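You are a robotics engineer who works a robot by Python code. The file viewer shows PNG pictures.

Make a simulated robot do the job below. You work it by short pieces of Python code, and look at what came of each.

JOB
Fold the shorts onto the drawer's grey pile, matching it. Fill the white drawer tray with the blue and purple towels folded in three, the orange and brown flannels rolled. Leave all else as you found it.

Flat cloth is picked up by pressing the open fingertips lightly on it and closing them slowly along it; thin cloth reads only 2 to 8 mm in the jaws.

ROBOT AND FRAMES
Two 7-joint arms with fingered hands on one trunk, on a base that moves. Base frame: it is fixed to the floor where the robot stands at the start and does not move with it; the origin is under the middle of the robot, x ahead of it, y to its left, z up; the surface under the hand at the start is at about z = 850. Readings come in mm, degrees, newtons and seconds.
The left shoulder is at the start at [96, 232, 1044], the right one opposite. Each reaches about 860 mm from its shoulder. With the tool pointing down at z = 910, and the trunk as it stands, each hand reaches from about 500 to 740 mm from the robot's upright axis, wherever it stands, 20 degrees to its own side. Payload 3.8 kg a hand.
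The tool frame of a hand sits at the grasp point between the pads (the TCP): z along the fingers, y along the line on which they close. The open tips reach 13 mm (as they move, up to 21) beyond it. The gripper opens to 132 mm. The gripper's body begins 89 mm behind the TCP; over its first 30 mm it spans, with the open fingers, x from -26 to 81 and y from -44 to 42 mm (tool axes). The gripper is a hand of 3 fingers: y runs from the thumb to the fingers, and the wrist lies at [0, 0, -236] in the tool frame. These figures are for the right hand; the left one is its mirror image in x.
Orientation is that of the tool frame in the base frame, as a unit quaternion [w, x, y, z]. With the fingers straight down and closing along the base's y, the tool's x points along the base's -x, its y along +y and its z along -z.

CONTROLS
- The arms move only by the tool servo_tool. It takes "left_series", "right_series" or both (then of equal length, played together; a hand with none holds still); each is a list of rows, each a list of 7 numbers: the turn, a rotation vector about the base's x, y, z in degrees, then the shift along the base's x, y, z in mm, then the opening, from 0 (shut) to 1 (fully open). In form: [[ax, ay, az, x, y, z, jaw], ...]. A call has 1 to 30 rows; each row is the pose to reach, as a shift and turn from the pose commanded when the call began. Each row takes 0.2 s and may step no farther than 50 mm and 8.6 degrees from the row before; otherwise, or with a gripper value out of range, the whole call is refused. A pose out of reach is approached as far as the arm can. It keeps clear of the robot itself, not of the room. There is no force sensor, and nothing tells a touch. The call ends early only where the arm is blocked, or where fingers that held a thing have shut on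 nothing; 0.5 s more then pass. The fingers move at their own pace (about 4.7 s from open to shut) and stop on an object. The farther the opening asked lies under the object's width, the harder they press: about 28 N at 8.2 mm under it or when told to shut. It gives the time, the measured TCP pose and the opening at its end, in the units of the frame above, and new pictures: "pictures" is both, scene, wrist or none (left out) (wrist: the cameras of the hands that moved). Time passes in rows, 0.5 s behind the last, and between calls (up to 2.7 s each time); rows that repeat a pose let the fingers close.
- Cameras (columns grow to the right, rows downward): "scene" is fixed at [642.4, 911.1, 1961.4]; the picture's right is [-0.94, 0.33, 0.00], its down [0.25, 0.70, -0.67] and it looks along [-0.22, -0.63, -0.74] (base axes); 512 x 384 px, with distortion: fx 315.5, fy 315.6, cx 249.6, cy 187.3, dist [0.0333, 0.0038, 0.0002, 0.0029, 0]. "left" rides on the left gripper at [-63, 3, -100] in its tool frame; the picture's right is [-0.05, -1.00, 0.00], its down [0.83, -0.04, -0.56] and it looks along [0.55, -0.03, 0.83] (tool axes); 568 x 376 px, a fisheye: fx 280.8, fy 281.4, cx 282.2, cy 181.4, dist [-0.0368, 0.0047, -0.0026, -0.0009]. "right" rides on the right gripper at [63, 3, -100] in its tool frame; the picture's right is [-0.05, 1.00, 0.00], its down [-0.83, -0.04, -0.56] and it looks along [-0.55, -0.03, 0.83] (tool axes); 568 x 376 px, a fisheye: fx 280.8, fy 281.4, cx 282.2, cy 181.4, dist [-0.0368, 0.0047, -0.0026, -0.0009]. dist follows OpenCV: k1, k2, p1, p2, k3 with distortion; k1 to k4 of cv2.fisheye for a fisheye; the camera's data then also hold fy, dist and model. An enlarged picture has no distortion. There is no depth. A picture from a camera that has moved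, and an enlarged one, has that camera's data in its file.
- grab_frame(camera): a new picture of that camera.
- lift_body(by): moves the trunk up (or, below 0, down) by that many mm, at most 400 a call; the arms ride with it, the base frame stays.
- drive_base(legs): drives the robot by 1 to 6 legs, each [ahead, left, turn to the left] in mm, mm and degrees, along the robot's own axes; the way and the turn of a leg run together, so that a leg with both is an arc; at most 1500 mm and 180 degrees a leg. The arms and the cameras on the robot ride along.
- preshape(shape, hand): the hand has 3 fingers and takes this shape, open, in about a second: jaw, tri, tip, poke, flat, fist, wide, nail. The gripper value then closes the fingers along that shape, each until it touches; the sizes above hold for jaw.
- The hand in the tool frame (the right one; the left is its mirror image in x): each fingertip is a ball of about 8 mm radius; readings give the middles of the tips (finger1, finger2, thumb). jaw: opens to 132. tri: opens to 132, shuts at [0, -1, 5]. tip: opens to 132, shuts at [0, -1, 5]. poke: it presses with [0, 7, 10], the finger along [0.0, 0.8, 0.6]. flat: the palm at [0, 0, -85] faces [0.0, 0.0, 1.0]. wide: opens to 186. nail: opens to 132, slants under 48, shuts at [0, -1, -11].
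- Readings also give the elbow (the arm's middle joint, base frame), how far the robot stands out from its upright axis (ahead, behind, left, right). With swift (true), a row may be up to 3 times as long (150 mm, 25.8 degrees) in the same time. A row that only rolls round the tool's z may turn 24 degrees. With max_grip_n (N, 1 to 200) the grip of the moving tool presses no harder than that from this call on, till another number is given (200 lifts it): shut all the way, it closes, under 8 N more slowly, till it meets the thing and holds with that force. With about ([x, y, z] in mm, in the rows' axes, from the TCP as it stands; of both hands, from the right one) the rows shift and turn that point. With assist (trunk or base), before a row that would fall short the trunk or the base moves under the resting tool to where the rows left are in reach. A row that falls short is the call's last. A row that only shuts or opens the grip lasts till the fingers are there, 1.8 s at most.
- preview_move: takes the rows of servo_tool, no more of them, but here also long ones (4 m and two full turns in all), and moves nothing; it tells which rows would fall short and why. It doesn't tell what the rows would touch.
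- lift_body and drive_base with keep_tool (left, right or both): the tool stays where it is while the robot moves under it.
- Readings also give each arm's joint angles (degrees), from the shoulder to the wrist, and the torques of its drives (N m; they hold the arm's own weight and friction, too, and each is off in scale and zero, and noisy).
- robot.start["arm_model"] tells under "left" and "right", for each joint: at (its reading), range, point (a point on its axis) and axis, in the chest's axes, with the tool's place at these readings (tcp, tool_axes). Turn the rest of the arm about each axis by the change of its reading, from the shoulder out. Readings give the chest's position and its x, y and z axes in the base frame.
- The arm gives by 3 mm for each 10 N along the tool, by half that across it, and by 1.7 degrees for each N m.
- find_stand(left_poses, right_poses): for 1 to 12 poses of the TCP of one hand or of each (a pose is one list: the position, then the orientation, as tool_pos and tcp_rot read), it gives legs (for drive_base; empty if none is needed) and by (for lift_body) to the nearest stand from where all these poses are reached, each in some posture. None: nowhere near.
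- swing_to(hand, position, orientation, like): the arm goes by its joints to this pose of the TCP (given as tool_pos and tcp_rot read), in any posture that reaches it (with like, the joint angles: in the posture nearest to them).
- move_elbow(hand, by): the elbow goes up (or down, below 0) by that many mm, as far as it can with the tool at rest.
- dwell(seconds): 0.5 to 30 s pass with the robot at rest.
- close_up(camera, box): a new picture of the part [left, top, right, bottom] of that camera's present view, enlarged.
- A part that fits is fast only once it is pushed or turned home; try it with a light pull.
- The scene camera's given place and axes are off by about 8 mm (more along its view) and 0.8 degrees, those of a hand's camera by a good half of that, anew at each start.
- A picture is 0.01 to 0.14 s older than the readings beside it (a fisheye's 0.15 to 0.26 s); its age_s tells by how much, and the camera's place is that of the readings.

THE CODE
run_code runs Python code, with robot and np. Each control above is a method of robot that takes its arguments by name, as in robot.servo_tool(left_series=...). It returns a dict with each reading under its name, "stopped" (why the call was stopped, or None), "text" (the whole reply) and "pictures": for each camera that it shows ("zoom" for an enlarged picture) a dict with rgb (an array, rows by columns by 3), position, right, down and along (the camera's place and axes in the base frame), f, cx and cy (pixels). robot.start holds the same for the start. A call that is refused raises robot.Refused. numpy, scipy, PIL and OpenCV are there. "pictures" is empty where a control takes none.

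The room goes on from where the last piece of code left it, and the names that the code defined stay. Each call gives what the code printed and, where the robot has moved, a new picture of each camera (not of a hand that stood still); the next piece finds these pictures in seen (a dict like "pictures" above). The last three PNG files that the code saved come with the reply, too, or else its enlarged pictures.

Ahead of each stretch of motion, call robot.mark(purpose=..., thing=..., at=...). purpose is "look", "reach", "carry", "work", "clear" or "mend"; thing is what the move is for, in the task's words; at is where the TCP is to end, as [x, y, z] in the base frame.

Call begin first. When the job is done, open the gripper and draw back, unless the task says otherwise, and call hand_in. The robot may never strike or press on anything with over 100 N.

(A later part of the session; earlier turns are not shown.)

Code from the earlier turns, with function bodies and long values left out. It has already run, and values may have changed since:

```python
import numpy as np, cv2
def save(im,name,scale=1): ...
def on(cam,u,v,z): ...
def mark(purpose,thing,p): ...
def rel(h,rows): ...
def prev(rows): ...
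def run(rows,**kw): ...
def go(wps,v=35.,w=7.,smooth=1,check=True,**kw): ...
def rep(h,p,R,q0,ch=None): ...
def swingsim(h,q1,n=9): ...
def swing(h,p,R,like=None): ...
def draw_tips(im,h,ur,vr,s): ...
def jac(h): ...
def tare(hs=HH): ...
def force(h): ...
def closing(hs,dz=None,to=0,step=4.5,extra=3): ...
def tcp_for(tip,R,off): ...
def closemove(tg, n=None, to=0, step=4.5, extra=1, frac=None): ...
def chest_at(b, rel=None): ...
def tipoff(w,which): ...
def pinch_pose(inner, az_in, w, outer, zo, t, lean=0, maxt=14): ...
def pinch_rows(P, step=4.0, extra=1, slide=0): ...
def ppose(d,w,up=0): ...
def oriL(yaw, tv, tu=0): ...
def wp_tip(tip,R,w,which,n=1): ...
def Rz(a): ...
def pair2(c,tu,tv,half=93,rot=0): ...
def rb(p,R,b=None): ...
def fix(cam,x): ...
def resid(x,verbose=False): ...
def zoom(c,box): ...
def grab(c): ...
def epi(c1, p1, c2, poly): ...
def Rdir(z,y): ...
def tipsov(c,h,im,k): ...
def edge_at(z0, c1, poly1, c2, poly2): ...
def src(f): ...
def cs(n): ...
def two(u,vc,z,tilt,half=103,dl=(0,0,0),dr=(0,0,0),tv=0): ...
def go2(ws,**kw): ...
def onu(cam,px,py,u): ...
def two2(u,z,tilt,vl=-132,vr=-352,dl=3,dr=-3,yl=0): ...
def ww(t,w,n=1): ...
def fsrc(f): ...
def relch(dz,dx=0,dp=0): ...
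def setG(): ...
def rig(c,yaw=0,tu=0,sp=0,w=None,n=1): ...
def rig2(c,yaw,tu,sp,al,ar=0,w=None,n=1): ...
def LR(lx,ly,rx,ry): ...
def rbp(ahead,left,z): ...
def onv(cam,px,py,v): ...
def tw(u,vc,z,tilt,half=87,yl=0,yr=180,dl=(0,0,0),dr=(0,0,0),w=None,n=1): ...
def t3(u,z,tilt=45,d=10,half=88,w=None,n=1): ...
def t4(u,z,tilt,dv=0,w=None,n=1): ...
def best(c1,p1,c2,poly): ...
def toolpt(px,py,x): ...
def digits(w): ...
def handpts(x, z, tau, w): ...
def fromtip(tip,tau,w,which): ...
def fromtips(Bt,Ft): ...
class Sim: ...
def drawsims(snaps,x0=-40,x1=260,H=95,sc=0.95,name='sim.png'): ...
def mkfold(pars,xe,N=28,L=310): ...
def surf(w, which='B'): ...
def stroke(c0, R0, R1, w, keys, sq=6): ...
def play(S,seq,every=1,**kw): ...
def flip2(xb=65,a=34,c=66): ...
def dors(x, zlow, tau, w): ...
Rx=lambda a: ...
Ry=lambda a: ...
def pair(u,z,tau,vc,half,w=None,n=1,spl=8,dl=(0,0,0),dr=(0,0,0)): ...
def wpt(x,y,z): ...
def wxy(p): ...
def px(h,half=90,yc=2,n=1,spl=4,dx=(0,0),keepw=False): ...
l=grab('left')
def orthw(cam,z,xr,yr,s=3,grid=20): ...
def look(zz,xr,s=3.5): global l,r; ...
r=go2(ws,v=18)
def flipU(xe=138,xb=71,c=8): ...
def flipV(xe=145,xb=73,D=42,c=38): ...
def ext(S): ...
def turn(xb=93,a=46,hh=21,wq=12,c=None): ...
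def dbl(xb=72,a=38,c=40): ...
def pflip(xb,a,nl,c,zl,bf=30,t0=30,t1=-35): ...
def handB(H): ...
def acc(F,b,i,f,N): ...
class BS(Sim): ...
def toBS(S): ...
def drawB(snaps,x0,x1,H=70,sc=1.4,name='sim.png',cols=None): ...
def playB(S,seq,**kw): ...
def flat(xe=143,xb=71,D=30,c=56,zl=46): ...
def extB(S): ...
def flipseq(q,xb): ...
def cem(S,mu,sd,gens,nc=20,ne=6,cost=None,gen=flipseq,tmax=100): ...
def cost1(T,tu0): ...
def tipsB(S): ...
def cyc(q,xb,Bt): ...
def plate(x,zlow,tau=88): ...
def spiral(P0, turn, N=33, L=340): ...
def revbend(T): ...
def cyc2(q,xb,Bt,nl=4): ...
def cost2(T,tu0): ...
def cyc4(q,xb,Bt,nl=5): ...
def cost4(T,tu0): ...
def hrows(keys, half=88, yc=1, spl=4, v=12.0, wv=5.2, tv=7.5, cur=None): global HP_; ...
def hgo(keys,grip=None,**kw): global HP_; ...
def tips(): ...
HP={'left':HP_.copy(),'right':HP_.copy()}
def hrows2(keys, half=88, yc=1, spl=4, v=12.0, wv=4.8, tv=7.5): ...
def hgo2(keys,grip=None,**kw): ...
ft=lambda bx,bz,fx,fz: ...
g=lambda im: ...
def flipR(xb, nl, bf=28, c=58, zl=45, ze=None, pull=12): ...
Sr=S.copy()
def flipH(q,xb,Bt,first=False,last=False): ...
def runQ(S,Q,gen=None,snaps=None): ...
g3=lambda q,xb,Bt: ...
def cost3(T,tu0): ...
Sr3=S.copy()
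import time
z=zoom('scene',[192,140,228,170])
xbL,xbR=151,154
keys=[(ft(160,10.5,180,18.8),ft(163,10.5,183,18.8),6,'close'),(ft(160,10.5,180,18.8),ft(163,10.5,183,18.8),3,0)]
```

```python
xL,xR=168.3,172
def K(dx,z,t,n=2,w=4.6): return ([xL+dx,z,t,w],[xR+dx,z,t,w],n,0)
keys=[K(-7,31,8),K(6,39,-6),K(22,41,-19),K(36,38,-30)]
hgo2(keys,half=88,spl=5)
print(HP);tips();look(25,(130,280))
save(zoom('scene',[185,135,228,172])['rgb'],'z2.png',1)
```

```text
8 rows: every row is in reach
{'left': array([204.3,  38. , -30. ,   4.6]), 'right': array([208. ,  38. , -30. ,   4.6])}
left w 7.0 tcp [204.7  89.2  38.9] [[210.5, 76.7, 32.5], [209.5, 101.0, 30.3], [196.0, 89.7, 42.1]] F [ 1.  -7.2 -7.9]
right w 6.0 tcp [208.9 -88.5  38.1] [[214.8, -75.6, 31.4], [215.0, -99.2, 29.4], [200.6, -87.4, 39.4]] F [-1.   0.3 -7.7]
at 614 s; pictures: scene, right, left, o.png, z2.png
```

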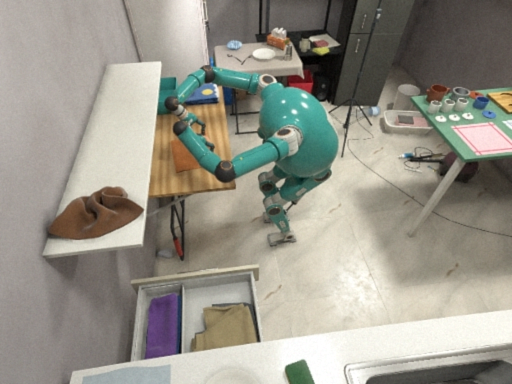

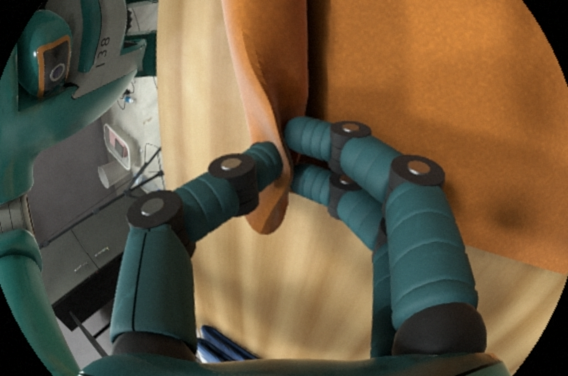

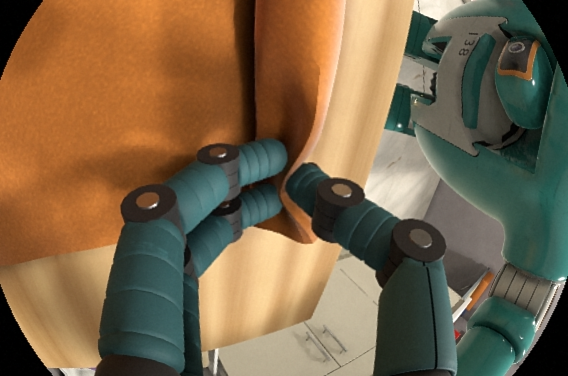

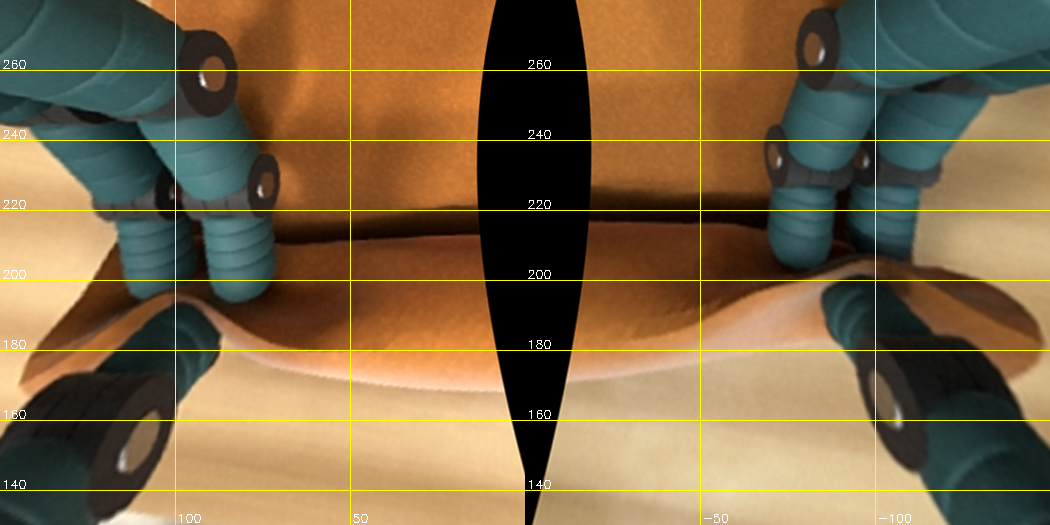

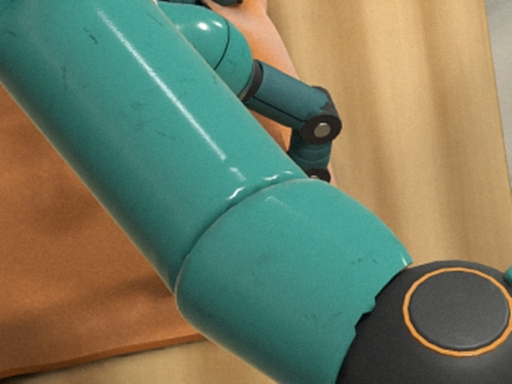

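```python
keys=[K(48,34,-35),K(58,27,-37)]
hgo2(keys,half=90,spl=5)
print(HP);tips();look(25,(130,280))
save(np.hstack([l['rgb'],r['rgb']]),'h.png',1.5)
```

```text
4 rows: every row is in reach
{'left': array([226.3,  27. , -37. ,   4.6]), 'right': array([230. ,  27. , -37. ,   4.6])}
left w 7.0 tcp [226.7  91.6  28. ] [[231.6, 79.1, 21.0], [230.3, 103.4, 18.9], [218.4, 92.2, 32.2]] F [ 1.  -4.8 -7.8]
right w 6.0 tcp [230.9 -90.2  26.4] [[236.0, -77.4, 18.9], [235.9, -101.0, 17.1], [222.9, -89.1, 28.7]] F [-0.9  2.1 -7.5]
at 615 s; pictures: scene, right, left, o.png, h.png
```

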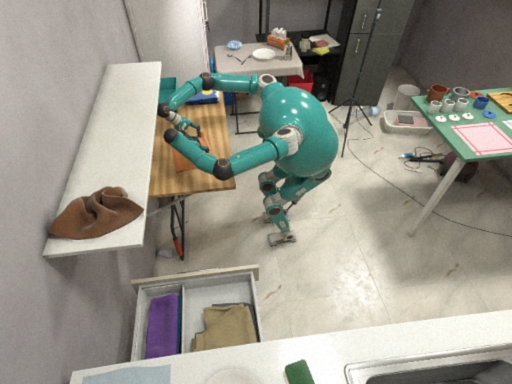

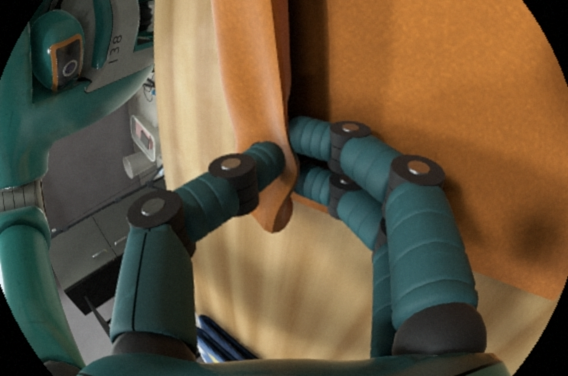

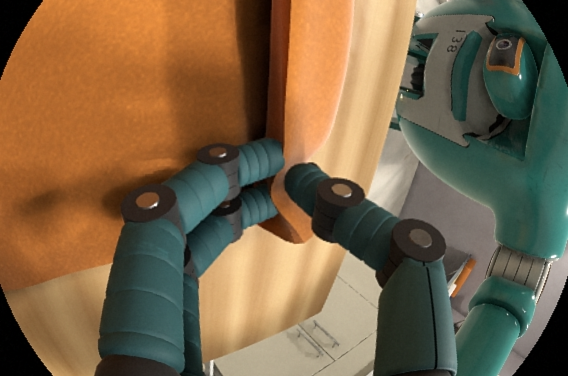

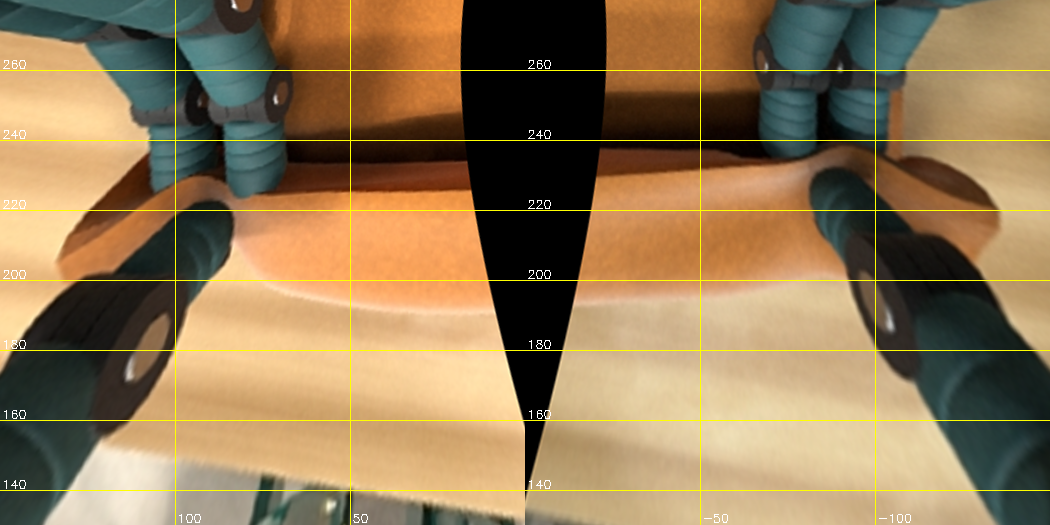

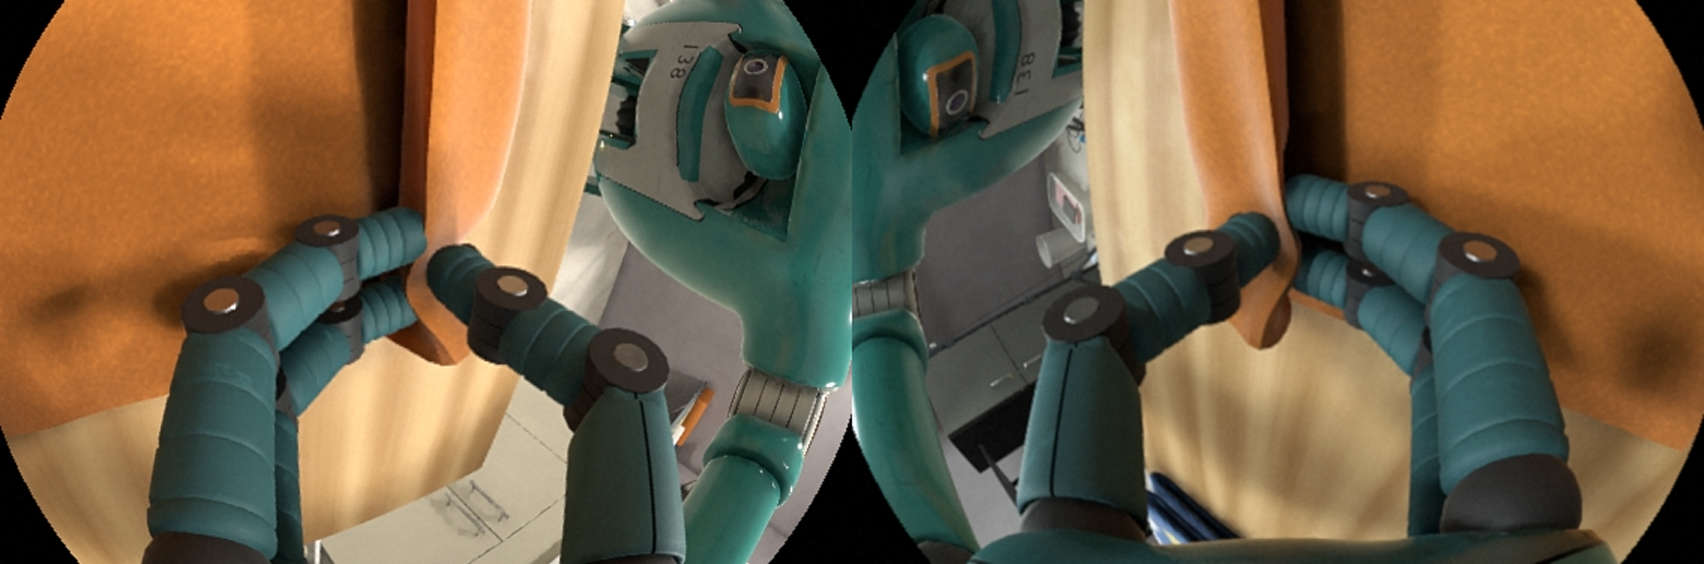

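```python
look(4,(130,430),2.5)
save(zoom('scene',[160,115,240,185])['rgb'],'z2.png',1)
zl=zoom('left',[200,100,380,280]);zr=zoom('right',[190,100,370,280])
save(np.hstack([zl['rgb'],zr['rgb']]),'h.png',1)
```

```text
at 615 s; pictures: o.png, z2.png, h.png
```

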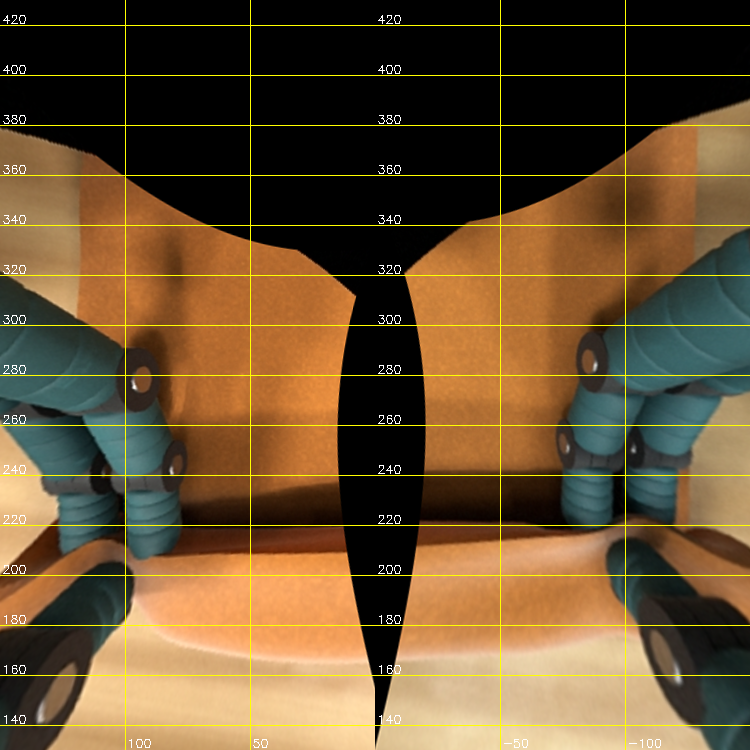

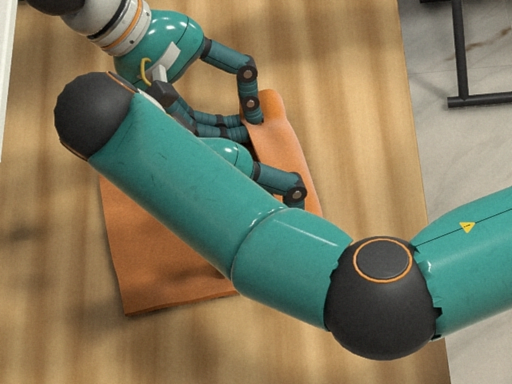

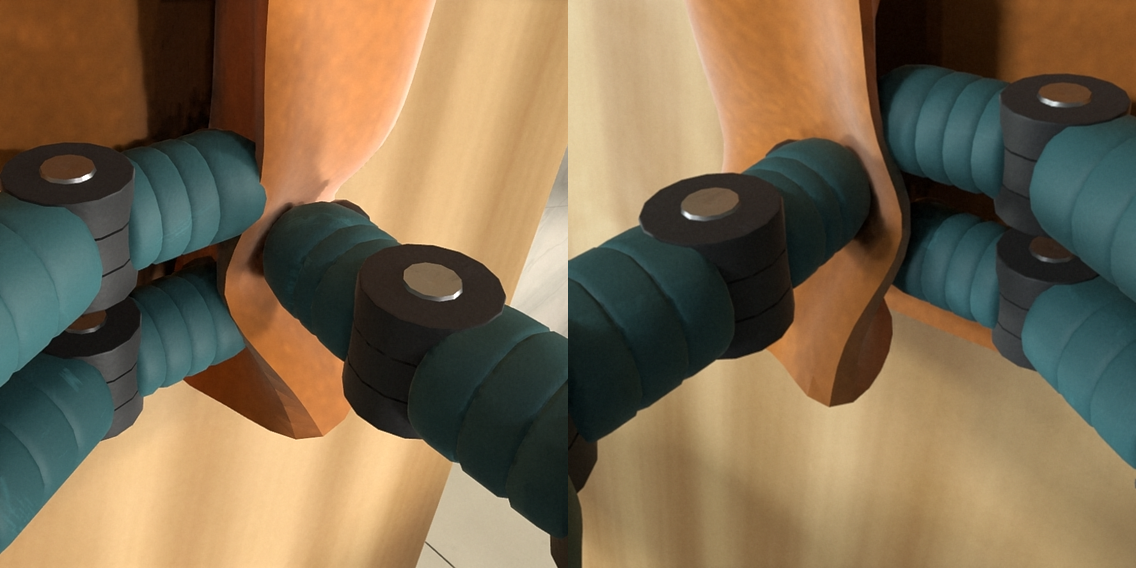

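```python
print(fsrc(on))
za=zoom('scene',[160,115,240,185]);zb=zoom('scene',[170,125,240,185])
print(wxy(on(za,(125,314),854)),wxy(on(zb,(65,303),854)),wxy(on(zb,(34,102),854)))
```

```text
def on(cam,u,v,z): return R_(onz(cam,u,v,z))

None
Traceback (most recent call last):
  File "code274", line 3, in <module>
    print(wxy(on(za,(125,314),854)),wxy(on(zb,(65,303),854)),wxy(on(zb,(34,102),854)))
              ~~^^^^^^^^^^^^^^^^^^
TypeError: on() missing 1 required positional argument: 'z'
at 615 s; pictures: 1017_zoom.png, 1018_zoom.png
```

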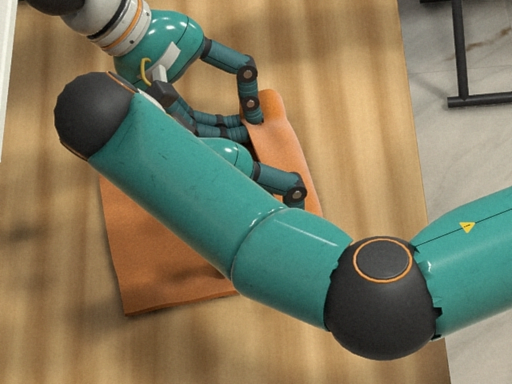

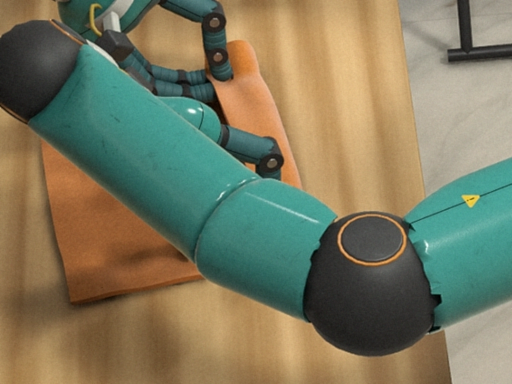

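```python
for k,v in BS.__dict__.items():
    if callable(v):
        try: print(fsrc(v))
        except Exception as e: print(k,e)
print(fsrc(drawB)); print(fsrc(runQ)); print(fsrc(digits))
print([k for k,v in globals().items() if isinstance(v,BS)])
```

```text
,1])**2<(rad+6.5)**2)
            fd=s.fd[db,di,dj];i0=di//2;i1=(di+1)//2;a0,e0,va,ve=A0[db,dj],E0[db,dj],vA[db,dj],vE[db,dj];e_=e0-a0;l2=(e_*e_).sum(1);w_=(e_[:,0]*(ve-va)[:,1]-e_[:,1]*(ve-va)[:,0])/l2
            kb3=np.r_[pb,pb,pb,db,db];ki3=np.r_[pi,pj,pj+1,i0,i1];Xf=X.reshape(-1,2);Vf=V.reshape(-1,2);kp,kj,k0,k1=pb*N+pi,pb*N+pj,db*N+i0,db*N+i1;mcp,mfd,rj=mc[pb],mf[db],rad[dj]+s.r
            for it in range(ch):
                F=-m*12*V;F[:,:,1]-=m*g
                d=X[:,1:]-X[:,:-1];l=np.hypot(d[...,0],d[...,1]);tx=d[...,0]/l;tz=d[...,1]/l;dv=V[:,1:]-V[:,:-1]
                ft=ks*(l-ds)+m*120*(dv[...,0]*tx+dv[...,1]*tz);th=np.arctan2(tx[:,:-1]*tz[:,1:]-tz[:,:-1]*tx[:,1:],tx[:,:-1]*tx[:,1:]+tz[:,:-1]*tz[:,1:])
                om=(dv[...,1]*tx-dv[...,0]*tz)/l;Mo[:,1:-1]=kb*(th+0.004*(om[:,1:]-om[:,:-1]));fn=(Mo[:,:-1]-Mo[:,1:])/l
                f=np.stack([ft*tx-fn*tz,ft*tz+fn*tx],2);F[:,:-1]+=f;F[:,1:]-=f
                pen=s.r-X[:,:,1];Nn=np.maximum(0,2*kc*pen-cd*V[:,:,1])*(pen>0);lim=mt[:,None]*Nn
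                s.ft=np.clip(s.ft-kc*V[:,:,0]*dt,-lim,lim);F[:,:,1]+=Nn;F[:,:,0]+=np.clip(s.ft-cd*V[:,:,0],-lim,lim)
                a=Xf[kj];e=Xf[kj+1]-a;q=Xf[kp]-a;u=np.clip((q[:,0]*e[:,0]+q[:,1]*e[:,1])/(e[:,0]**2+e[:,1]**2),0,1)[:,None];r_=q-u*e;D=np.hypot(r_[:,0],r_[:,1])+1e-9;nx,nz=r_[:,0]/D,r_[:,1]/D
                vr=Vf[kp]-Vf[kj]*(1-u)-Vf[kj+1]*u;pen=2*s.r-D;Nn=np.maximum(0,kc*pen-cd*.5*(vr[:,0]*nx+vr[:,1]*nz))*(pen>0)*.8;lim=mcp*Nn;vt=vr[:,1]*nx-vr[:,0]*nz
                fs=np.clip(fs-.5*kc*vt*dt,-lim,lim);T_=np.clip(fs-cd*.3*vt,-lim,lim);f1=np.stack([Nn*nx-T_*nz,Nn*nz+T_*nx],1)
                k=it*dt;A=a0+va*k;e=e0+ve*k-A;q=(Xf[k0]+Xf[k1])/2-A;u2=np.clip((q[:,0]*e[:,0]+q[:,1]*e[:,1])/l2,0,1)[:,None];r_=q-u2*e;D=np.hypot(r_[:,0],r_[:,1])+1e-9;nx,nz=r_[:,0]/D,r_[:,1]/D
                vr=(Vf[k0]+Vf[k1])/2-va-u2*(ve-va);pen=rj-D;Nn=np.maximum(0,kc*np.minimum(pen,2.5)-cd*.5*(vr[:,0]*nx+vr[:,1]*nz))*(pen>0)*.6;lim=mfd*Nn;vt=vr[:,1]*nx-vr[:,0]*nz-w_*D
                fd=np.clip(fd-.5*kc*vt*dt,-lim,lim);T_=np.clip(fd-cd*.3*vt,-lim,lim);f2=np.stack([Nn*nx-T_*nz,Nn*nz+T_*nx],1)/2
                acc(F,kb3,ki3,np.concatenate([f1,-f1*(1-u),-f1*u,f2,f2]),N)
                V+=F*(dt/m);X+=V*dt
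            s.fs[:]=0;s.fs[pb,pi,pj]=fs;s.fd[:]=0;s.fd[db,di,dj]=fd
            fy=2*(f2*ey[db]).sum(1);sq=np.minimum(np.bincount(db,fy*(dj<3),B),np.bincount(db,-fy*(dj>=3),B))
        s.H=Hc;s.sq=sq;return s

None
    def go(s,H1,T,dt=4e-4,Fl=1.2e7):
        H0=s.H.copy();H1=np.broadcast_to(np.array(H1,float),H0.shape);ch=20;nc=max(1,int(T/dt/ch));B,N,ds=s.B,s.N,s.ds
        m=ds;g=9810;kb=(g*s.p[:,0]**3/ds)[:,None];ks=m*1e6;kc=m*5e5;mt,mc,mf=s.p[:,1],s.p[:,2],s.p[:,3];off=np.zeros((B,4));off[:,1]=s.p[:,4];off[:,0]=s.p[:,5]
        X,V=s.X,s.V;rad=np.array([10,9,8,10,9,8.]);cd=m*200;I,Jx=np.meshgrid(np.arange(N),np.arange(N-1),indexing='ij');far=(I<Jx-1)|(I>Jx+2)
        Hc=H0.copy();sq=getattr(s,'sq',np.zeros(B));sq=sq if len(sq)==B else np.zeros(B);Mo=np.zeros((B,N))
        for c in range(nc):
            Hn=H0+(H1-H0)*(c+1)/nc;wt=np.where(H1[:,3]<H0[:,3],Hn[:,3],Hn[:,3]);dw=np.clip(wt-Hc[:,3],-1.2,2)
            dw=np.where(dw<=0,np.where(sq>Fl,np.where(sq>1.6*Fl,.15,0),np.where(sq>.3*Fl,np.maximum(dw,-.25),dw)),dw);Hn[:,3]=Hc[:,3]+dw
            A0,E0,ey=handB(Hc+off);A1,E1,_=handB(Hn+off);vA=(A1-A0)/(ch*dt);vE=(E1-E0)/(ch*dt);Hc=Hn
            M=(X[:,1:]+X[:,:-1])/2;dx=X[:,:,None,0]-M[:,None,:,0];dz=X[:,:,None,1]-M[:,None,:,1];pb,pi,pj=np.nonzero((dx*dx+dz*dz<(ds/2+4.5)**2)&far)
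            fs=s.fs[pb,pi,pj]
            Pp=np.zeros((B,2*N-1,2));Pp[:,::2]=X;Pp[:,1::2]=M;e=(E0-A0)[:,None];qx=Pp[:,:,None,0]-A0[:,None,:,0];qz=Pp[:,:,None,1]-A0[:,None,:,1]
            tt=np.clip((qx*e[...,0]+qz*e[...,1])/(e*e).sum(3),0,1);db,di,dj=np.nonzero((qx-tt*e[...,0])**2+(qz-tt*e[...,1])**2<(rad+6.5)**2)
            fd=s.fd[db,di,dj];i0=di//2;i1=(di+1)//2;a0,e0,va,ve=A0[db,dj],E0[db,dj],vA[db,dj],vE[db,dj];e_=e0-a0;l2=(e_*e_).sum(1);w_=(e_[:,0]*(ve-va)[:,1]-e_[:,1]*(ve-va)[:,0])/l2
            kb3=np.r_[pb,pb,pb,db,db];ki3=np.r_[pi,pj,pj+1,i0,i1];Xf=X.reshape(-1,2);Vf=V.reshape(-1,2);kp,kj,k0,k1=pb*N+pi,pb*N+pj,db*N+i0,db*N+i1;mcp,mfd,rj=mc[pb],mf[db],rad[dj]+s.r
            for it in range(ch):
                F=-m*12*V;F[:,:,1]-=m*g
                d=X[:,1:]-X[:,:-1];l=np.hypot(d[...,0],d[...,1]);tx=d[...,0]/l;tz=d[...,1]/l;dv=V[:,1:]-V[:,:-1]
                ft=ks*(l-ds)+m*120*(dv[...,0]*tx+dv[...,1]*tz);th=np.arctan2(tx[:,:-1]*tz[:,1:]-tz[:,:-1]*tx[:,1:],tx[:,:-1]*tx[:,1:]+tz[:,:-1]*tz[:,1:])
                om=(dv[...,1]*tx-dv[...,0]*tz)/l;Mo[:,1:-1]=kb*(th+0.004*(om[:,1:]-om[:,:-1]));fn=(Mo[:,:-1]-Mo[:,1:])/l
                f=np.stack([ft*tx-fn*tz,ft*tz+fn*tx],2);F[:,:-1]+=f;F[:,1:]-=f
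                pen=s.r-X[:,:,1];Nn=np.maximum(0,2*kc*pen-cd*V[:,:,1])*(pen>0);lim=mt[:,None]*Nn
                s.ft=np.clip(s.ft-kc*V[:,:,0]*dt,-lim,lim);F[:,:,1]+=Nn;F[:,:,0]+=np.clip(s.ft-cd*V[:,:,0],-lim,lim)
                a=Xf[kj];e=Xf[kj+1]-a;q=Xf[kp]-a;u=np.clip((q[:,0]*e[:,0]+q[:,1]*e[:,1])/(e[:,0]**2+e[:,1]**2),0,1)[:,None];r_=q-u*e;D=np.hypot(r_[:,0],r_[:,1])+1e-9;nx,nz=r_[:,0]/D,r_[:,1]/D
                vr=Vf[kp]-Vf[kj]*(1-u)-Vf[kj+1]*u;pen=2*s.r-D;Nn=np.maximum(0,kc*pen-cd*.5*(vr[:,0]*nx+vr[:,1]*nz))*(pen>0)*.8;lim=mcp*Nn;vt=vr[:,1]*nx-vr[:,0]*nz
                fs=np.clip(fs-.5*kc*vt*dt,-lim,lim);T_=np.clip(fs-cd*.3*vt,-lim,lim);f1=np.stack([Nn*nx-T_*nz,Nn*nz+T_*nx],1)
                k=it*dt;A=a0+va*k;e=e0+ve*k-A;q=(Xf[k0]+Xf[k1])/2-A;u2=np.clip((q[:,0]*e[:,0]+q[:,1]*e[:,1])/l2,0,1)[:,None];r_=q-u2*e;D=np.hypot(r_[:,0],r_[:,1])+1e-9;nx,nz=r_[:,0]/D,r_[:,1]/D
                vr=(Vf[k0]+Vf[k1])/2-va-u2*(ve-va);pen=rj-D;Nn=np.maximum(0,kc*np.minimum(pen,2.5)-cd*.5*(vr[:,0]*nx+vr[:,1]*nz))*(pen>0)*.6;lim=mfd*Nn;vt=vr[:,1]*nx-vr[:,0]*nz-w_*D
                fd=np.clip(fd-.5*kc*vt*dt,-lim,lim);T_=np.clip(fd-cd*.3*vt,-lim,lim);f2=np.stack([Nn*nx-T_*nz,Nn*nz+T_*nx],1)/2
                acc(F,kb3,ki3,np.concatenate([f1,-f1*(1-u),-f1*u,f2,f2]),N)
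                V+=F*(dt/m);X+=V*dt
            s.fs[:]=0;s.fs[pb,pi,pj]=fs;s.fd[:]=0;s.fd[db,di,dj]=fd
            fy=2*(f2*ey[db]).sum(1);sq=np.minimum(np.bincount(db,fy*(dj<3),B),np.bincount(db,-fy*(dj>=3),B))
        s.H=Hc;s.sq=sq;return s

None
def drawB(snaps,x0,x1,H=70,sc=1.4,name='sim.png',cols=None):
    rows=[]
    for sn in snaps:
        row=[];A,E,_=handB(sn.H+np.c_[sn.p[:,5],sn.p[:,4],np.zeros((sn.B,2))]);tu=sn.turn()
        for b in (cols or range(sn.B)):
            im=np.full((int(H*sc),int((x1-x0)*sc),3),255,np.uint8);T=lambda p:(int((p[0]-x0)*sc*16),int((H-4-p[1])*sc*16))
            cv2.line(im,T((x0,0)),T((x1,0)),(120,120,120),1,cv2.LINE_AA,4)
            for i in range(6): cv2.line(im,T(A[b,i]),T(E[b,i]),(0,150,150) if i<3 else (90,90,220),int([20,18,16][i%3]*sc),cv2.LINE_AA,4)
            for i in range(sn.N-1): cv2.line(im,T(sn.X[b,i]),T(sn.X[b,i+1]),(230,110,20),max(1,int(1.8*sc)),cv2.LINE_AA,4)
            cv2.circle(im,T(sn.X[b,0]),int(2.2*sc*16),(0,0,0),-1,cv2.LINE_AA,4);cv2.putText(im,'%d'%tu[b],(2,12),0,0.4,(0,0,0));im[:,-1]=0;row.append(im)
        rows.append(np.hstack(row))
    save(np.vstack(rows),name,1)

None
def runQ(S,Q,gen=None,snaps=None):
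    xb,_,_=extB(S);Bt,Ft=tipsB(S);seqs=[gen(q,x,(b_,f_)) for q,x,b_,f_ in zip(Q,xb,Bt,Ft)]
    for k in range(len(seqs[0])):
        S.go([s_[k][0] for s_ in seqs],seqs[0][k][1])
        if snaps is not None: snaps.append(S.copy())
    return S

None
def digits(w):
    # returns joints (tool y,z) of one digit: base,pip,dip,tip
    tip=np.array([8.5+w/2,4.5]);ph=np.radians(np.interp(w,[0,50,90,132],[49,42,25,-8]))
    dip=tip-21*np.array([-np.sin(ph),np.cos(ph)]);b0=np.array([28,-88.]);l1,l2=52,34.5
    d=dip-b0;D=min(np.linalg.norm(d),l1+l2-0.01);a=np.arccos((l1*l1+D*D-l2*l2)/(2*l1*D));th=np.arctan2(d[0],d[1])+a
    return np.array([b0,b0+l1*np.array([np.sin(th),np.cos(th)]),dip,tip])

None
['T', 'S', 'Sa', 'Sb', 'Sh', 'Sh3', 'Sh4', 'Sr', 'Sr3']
at 615 s; pictures: none, as the robot has not moved
```

```python
print(fsrc(BS.__init__)[:700])
print(Sr3.B,Sr3.N,Sr3.p,Sr3.H[0],ext(Sr3),Sr3.turn())
print(Sr.B,Sr.N,Sr.H[0],ext(Sr),Sr.turn())
```

```text
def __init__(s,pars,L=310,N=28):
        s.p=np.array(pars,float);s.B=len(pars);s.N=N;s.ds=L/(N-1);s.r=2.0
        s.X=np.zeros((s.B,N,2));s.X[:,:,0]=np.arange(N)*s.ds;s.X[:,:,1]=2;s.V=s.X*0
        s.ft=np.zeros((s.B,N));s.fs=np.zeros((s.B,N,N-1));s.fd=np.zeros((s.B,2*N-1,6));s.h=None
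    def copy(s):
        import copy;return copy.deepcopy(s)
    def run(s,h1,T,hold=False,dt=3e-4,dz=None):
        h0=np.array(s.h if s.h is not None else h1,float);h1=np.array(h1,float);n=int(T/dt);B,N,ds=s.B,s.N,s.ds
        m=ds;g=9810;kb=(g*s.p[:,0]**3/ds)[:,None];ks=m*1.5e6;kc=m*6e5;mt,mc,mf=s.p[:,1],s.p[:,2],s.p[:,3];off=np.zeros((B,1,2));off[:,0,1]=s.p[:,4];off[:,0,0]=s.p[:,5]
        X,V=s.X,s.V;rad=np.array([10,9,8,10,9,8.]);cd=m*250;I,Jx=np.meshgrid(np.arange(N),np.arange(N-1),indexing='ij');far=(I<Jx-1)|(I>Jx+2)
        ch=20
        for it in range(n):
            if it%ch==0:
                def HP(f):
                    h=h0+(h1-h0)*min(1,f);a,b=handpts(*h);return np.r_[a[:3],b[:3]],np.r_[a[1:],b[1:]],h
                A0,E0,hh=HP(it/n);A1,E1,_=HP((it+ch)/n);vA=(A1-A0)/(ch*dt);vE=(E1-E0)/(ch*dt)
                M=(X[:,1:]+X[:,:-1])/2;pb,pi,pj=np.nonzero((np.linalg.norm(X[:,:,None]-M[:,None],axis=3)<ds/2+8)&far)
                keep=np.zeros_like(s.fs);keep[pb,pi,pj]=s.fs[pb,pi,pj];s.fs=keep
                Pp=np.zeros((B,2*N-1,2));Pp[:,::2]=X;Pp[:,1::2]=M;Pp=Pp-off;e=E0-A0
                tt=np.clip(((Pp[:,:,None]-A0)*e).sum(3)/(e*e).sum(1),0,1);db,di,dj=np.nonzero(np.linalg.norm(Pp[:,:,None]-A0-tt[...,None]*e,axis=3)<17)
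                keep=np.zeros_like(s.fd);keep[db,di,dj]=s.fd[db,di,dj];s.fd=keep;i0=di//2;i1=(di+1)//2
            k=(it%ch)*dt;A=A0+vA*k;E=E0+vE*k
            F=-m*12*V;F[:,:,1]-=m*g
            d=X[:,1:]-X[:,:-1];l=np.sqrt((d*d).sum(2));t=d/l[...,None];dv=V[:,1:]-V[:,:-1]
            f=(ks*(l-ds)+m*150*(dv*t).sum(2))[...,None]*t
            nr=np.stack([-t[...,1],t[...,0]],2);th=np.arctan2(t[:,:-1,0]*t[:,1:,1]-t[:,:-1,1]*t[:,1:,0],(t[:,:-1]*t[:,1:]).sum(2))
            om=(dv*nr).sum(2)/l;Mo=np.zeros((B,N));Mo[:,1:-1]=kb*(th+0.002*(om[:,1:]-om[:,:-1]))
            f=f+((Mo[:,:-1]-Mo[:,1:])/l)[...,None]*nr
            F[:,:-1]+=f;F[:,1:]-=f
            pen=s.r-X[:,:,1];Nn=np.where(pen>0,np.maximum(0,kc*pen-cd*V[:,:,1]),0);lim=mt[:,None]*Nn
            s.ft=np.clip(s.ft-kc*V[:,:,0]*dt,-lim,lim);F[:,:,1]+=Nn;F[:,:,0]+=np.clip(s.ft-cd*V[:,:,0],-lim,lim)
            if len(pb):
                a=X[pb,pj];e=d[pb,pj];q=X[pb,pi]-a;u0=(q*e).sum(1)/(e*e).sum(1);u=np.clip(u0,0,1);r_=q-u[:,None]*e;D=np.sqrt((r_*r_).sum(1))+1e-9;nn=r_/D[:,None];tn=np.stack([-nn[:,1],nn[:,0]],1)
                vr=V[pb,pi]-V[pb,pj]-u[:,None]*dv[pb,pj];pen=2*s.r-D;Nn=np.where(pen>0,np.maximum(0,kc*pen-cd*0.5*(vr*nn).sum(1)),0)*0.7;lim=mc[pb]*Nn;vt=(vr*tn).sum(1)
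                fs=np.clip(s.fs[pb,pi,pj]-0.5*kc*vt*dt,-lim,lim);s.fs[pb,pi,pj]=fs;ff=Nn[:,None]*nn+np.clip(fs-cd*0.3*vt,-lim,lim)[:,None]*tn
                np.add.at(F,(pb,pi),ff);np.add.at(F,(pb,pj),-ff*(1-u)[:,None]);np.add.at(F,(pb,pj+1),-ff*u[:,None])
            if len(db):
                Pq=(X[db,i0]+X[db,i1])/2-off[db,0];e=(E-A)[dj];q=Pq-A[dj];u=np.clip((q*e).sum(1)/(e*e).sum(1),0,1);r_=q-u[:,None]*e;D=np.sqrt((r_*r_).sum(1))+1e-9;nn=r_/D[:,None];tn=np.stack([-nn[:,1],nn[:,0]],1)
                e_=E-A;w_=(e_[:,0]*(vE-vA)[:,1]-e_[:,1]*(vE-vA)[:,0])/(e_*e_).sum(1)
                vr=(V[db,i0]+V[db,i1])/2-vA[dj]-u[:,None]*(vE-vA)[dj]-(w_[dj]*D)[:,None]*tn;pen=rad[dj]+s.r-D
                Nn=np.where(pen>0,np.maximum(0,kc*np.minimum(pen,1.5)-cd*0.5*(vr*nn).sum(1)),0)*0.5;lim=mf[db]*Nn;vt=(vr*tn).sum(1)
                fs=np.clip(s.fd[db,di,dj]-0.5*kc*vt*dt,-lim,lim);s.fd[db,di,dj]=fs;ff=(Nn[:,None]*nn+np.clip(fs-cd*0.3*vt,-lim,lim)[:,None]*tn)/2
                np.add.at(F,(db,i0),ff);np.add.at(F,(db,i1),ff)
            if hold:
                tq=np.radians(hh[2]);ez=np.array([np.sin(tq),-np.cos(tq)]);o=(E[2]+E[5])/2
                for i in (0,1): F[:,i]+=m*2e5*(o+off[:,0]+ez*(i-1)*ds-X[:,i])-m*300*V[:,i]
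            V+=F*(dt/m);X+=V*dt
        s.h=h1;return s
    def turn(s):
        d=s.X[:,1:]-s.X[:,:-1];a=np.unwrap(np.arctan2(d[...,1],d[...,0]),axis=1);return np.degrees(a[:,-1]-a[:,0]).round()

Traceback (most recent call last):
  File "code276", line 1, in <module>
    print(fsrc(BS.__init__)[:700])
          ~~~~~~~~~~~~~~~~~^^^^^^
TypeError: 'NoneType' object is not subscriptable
at 615 s; pictures: none, as the robot has not moved
```

```python
print(Sr3.B,Sr3.N,Sr3.ds,Sr3.p,Sr3.H[0],ext(Sr3),Sr3.turn())
pars=[[12,.6,.6,1,0,0],[13,.5,.9,1,0,0],[13,.8,.9,1,1,0],[15,.5,.6,1,-1,0],[15,.8,.9,1,0,1],[17,.6,.8,1,0,-1]]
S0=BS(pars,L=340,N=33)
for b in range(6):
    X=spiral([100,105,110,100,108,105][b],[370,380,370,390,365,380][b]);S0.X[b]=X
S0.H=np.tile(np.array([100,100,0,30.]),(6,1));S0.go([100,100,0,30],.6)
for b in range(6): S0.X[b,:,0]+=154-S0.X[b,:,0].min()
print(ext(S0))
S1=S0.copy();S1.H[:]=ft(139,30,183,50)
x0=170
seq=[(ft(139,9,183,18.8),.4),(ft(161.5,10.5,181.5,18.8),.6),(list(ft(161.5,10.5,181.5,18.8))[:3]+[0],.2),([x0-7,31,8,0],.3),([x0+6,39,-6,0],.3),([x0+22,41,-19,0],.3),([x0+36,38,-30,0],.3),([x0+48,34,-35,0],.3),([x0+58,27,-37,0],.3)]
t0=time.time();playB(S1,seq,x0=130,x1=270);print(time.time()-t0,ext(S1))
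```

```text
5 37 9.444444444444445 [[12.5   0.45  0.55  1.    0.    0.  ]
 [13.5   0.4   0.5   1.    0.    0.  ]
 [13.5   0.45  0.8   1.2   0.    0.  ]
 [14.5   0.45  0.7   1.    0.    0.  ]
 [13.    0.5   1.    1.2   0.    0.  ]] [121.57156033  35.48318915 -12.          38.        ] [(106, 162, 20, 306), (100, 151, 21, 308), (101, 155, 21, 309), (103, 163, 22, 300), (100, 151, 24, 317)] [558. 562. 563. 558. 532.]
[(152, 207, 16, 409), (152, 208, 21, 399), (152, 210, 20, 398), (152, 205, 24, 402), (152, 208, 24, 403), (152, 205, 28, 396)]
1.6304833889007568 [(192, 241, 27, 416), (191, 232, 36, 404), (190, 236, 32, 411), (192, 233, 35, 403), (192, 241, 36, 396), (191, 235, 28, 412)]
at 615 s; pictures: sim.png
```

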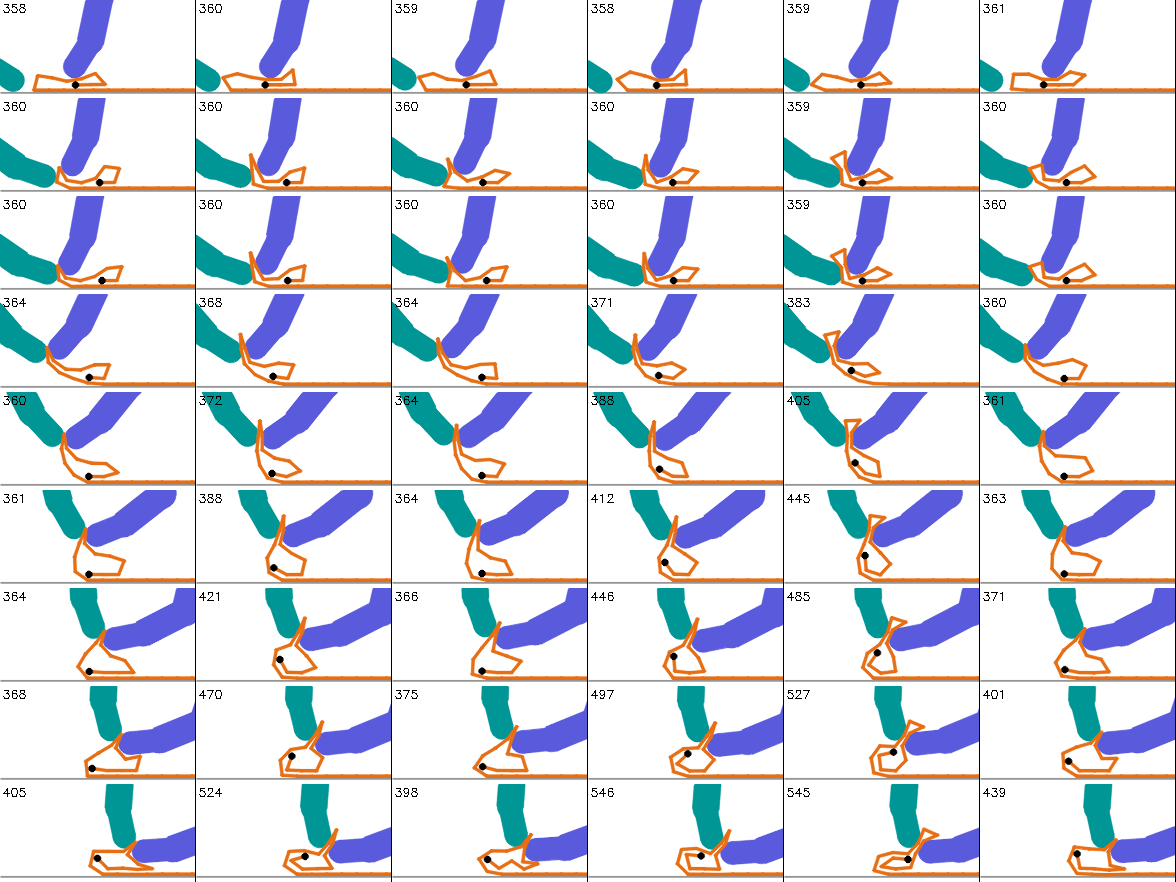

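```python
def handover(Bh,dF=(13,-2)):
    Bh=np.array(Bh,float);Fh=Bh+dF
    return [(fromtips(Bh,Bh+[34,-7]),.5),(fromtip(Bh,33,20,'B'),.4),(fromtip(Bh,33,0,'B'),.3),(fromtip(Fh,-10,0,'F'),.3),(fromtip(Fh,-24,18,'F'),.3),(fromtip(Fh,-12,36,'F'),.3)]
S2=S1.copy();Bh=np.array([218,26.]);Fh=Bh+[16,-2]
h=ft(Fh[0]-23,11,Fh[0]-2,Fh[1]);x0=h[0];print(h)
seq=handover(Bh,(16,-2))+[(ft(180,9,*Fh),.3),(h,.6),(list(h[:3])+[0],.2),([x0-6,36,10,0],.3),([x0+11,44,-5,0],.3),([x0+31,48,-21,0],.3),([x0+47,40,-29,0],.3),([x0+59,29,-38,0],.3)]
playB(S2,seq,x0=160,x1=310,H=64,sc=1.2);print(ext(S2))
```

```text
[np.float64(219.13140423422666), np.float64(21.32619316009538), np.float64(31.7594800848128), np.float64(7.698178070456937)]
[(212, 276, 16, 447), (235, 288, 45, 407), (236, 283, 39, 444), (236, 283, 38, 406), (239, 291, 38, 398), (236, 284, 42, 414)]
at 615 s; pictures: sim.png
```

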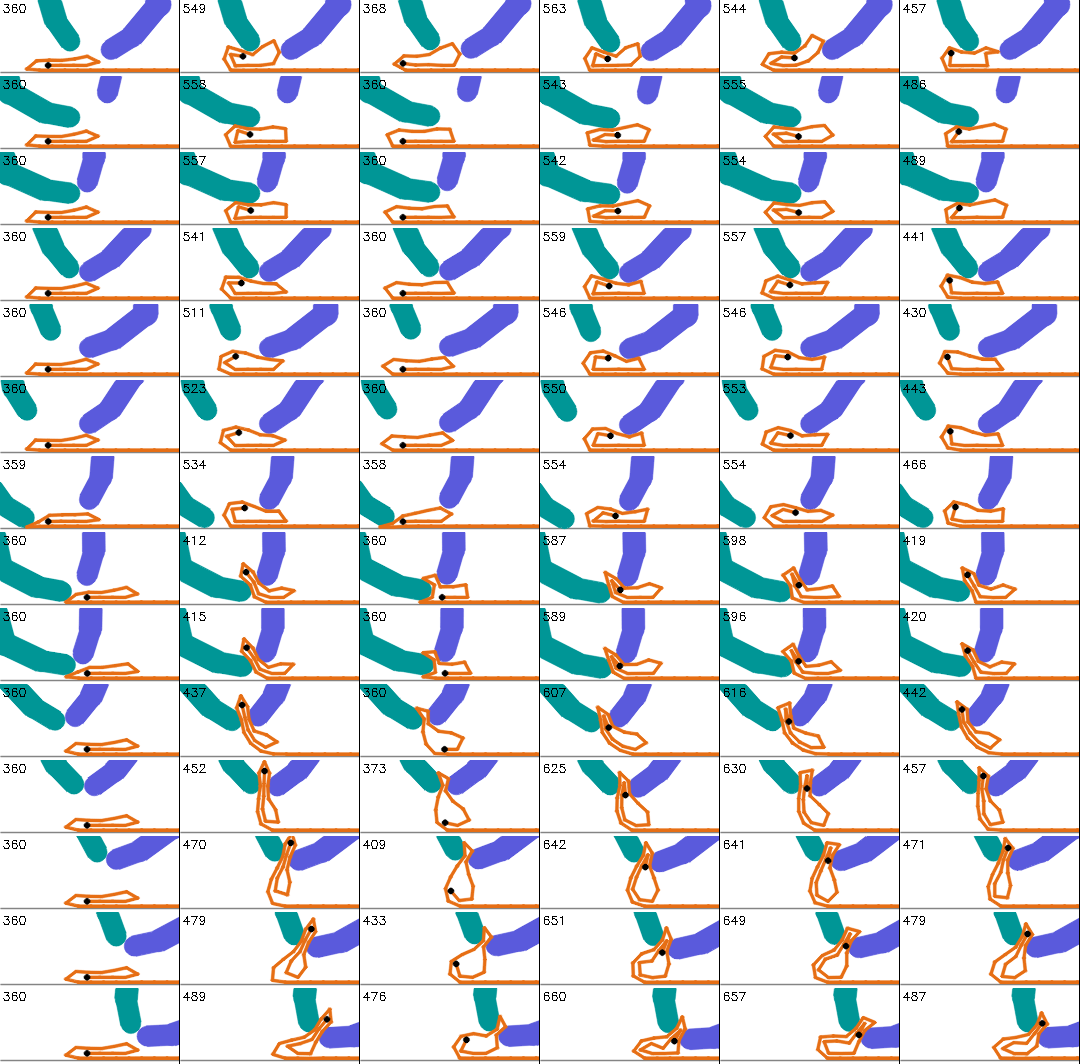

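```python
BL=np.array([217,26.5]);BR=np.array([221,26.5])
keys=[(ft(*BL+[0,2],*BL+[26,-9]),ft(*BR+[0,2],*BR+[26,-9]),3),
      (ft(*BL,*BL+[36,-5]),ft(*BR,*BR+[36,-5]),2),
      (fromtip(BL,12,21,'B'),fromtip(BR,12,21,'B'),2),
      (fromtip(BL,31,16,'B'),fromtip(BR,31,16,'B'),2)]
hgo2(keys,half=89,spl=5,grip=2)
print(HP);tips();look(18,(160,290))
save(zoom('scene',[185,140,221,170])['rgb'],'z2.png',1)
```

```text
12 rows: every row is in reach
{'left': array([228.82558912,  38.85538109,  31.        ,  16.        ]), 'right': array([232.82558912,  38.85538109,  31.        ,  16.        ])}
left w 17.0 tcp [229.8  90.6  40. ] [[246.4, 77.9, 45.7], [246.7, 102.0, 43.5], [217.9, 90.1, 28.1]] F [-1.7 -0.4  1. ]
right w 16.5 tcp [233.8 -89.9  38.9] [[249.3, -77.8, 43.4], [250.5, -101.0, 41.9], [221.5, -89.6, 26.6]] F [-6.7 -5.1  6.9]
at 618 s; pictures: scene, right, left, o.png, z2.png
```

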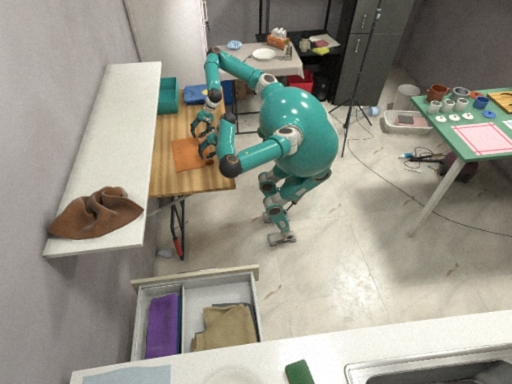

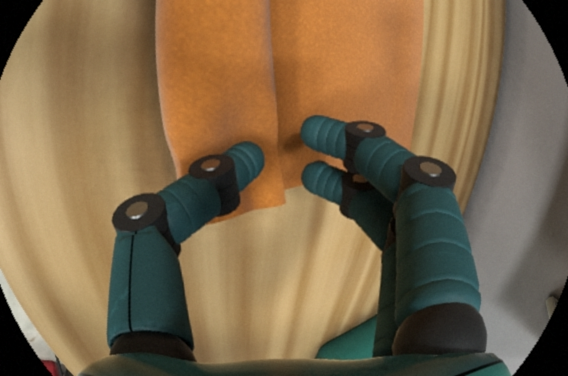

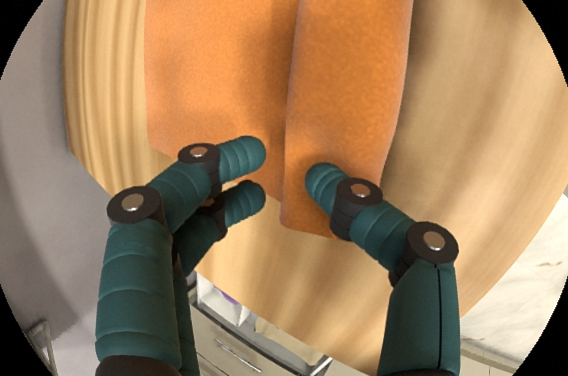

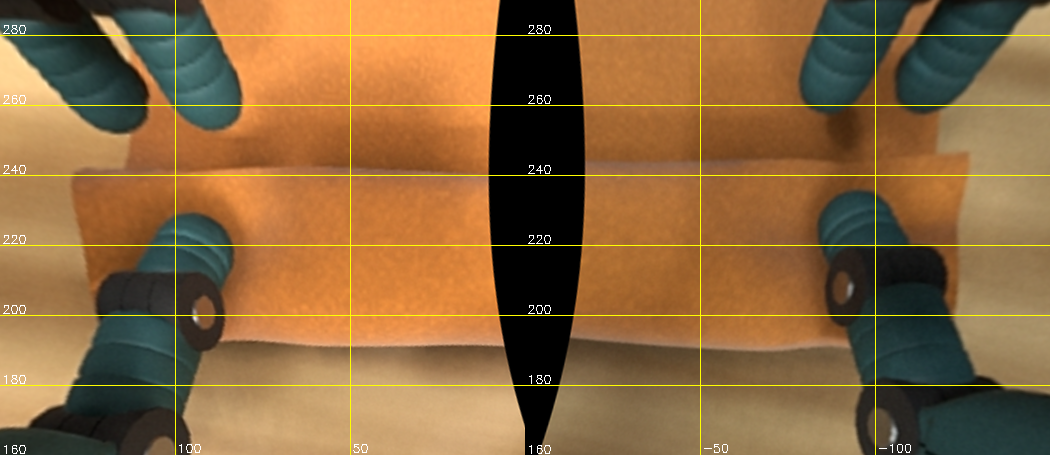

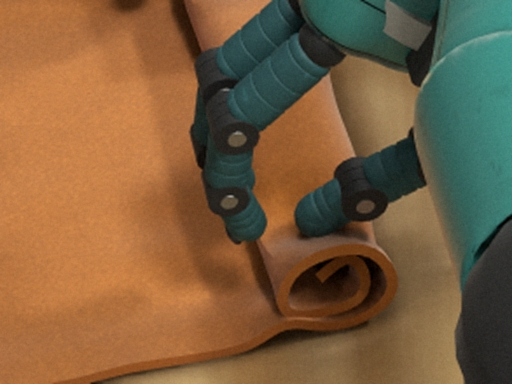

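```python
FL=np.array([229.5,24.]);FR=np.array([232,24.])
def hand_over(BL,BR,FL,FR,xbL,xbR):
    return [(fromtip(BL,31,0,'B'),fromtip(BR,31,0,'B'),4,0),
      (fromtip(FL,-6,0,'F'),fromtip(FR,-6,0,'F'),4,0),
      (fromtip(FL,-20,16,'F'),fromtip(FR,-20,16,'F'),3),
      (fromtip(FL,-12,FL[0]-xbL-2,'F'),fromtip(FR,-12,FR[0]-xbR-2,'F'),3),
      (ft(xbL-14,9,*FL),ft(xbR-14,9,*FR),3)]
keys=hand_over(BL,BR,FL,FR,192,192)
rows,h=hrows2(keys,half=89,spl=5)
print([round(r_[2],1) for r_ in rows['left']])
```

```text
[0, 0, 0, 0, 0, 0, 0, 0, 0, np.float64(4.0), np.float64(8.0), np.float64(12.0), np.float64(16.0), np.float64(19.9), np.float64(23.8), np.float64(27.7), np.float64(31.6), np.float64(35.5), np.float64(35.8), np.float64(36.1), np.float64(36.4), np.float64(36.6)]
at 618 s; pictures: none, as the robot has not moved
```

```python
def hand_over(BL,BR,FL,FR,xbL,xbR):
    return [(fromtip(BL,31,0,'B'),fromtip(BR,31,0,'B'),4,0),
      (fromtip(FL,-6,0,'F'),fromtip(FR,-6,0,'F'),4,0),
      (fromtip(FL,-20,14,'F'),fromtip(FR,-20,14,'F'),3,16),
      (fromtip(FL,-12,FL[0]-xbL-2,'F'),fromtip(FR,-12,FR[0]-xbR-2,'F'),3),
      (ft(xbL-14,9,*FL),ft(xbR-14,9,*FR),3)]
hgo2(hand_over(BL,BR,FL,FR,192,192),half=89,spl=5,grip=16)
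print(HP);tips();look(18,(160,290))
save(zoom('scene',[185,140,221,170])['rgb'],'z2.png',1)
```

```text
21 rows: every row is in reach
{'left': array([202.49161083,  20.8204695 ,  16.23884163,  36.64000373]), 'right': array([203.79560261,  20.83583059,  15.524111  ,  39.04462508])}
left w 36.8 tcp [203.5  90.7  21.9] [[230.5, 77.8, 25.7], [230.4, 102.0, 23.3], [178.3, 90.3, 10.4]] F [-0.2 -2.6  0. ]
right w 37.0 tcp [205.6 -89.7  22.3] [[233.8, -77.0, 25.0], [233.1, -99.9, 22.9], [181.4, -89.5, 11.8]] F [-2.4 -3.   7.6]
at 622 s; pictures: scene, right, left, o.png, z2.png
```

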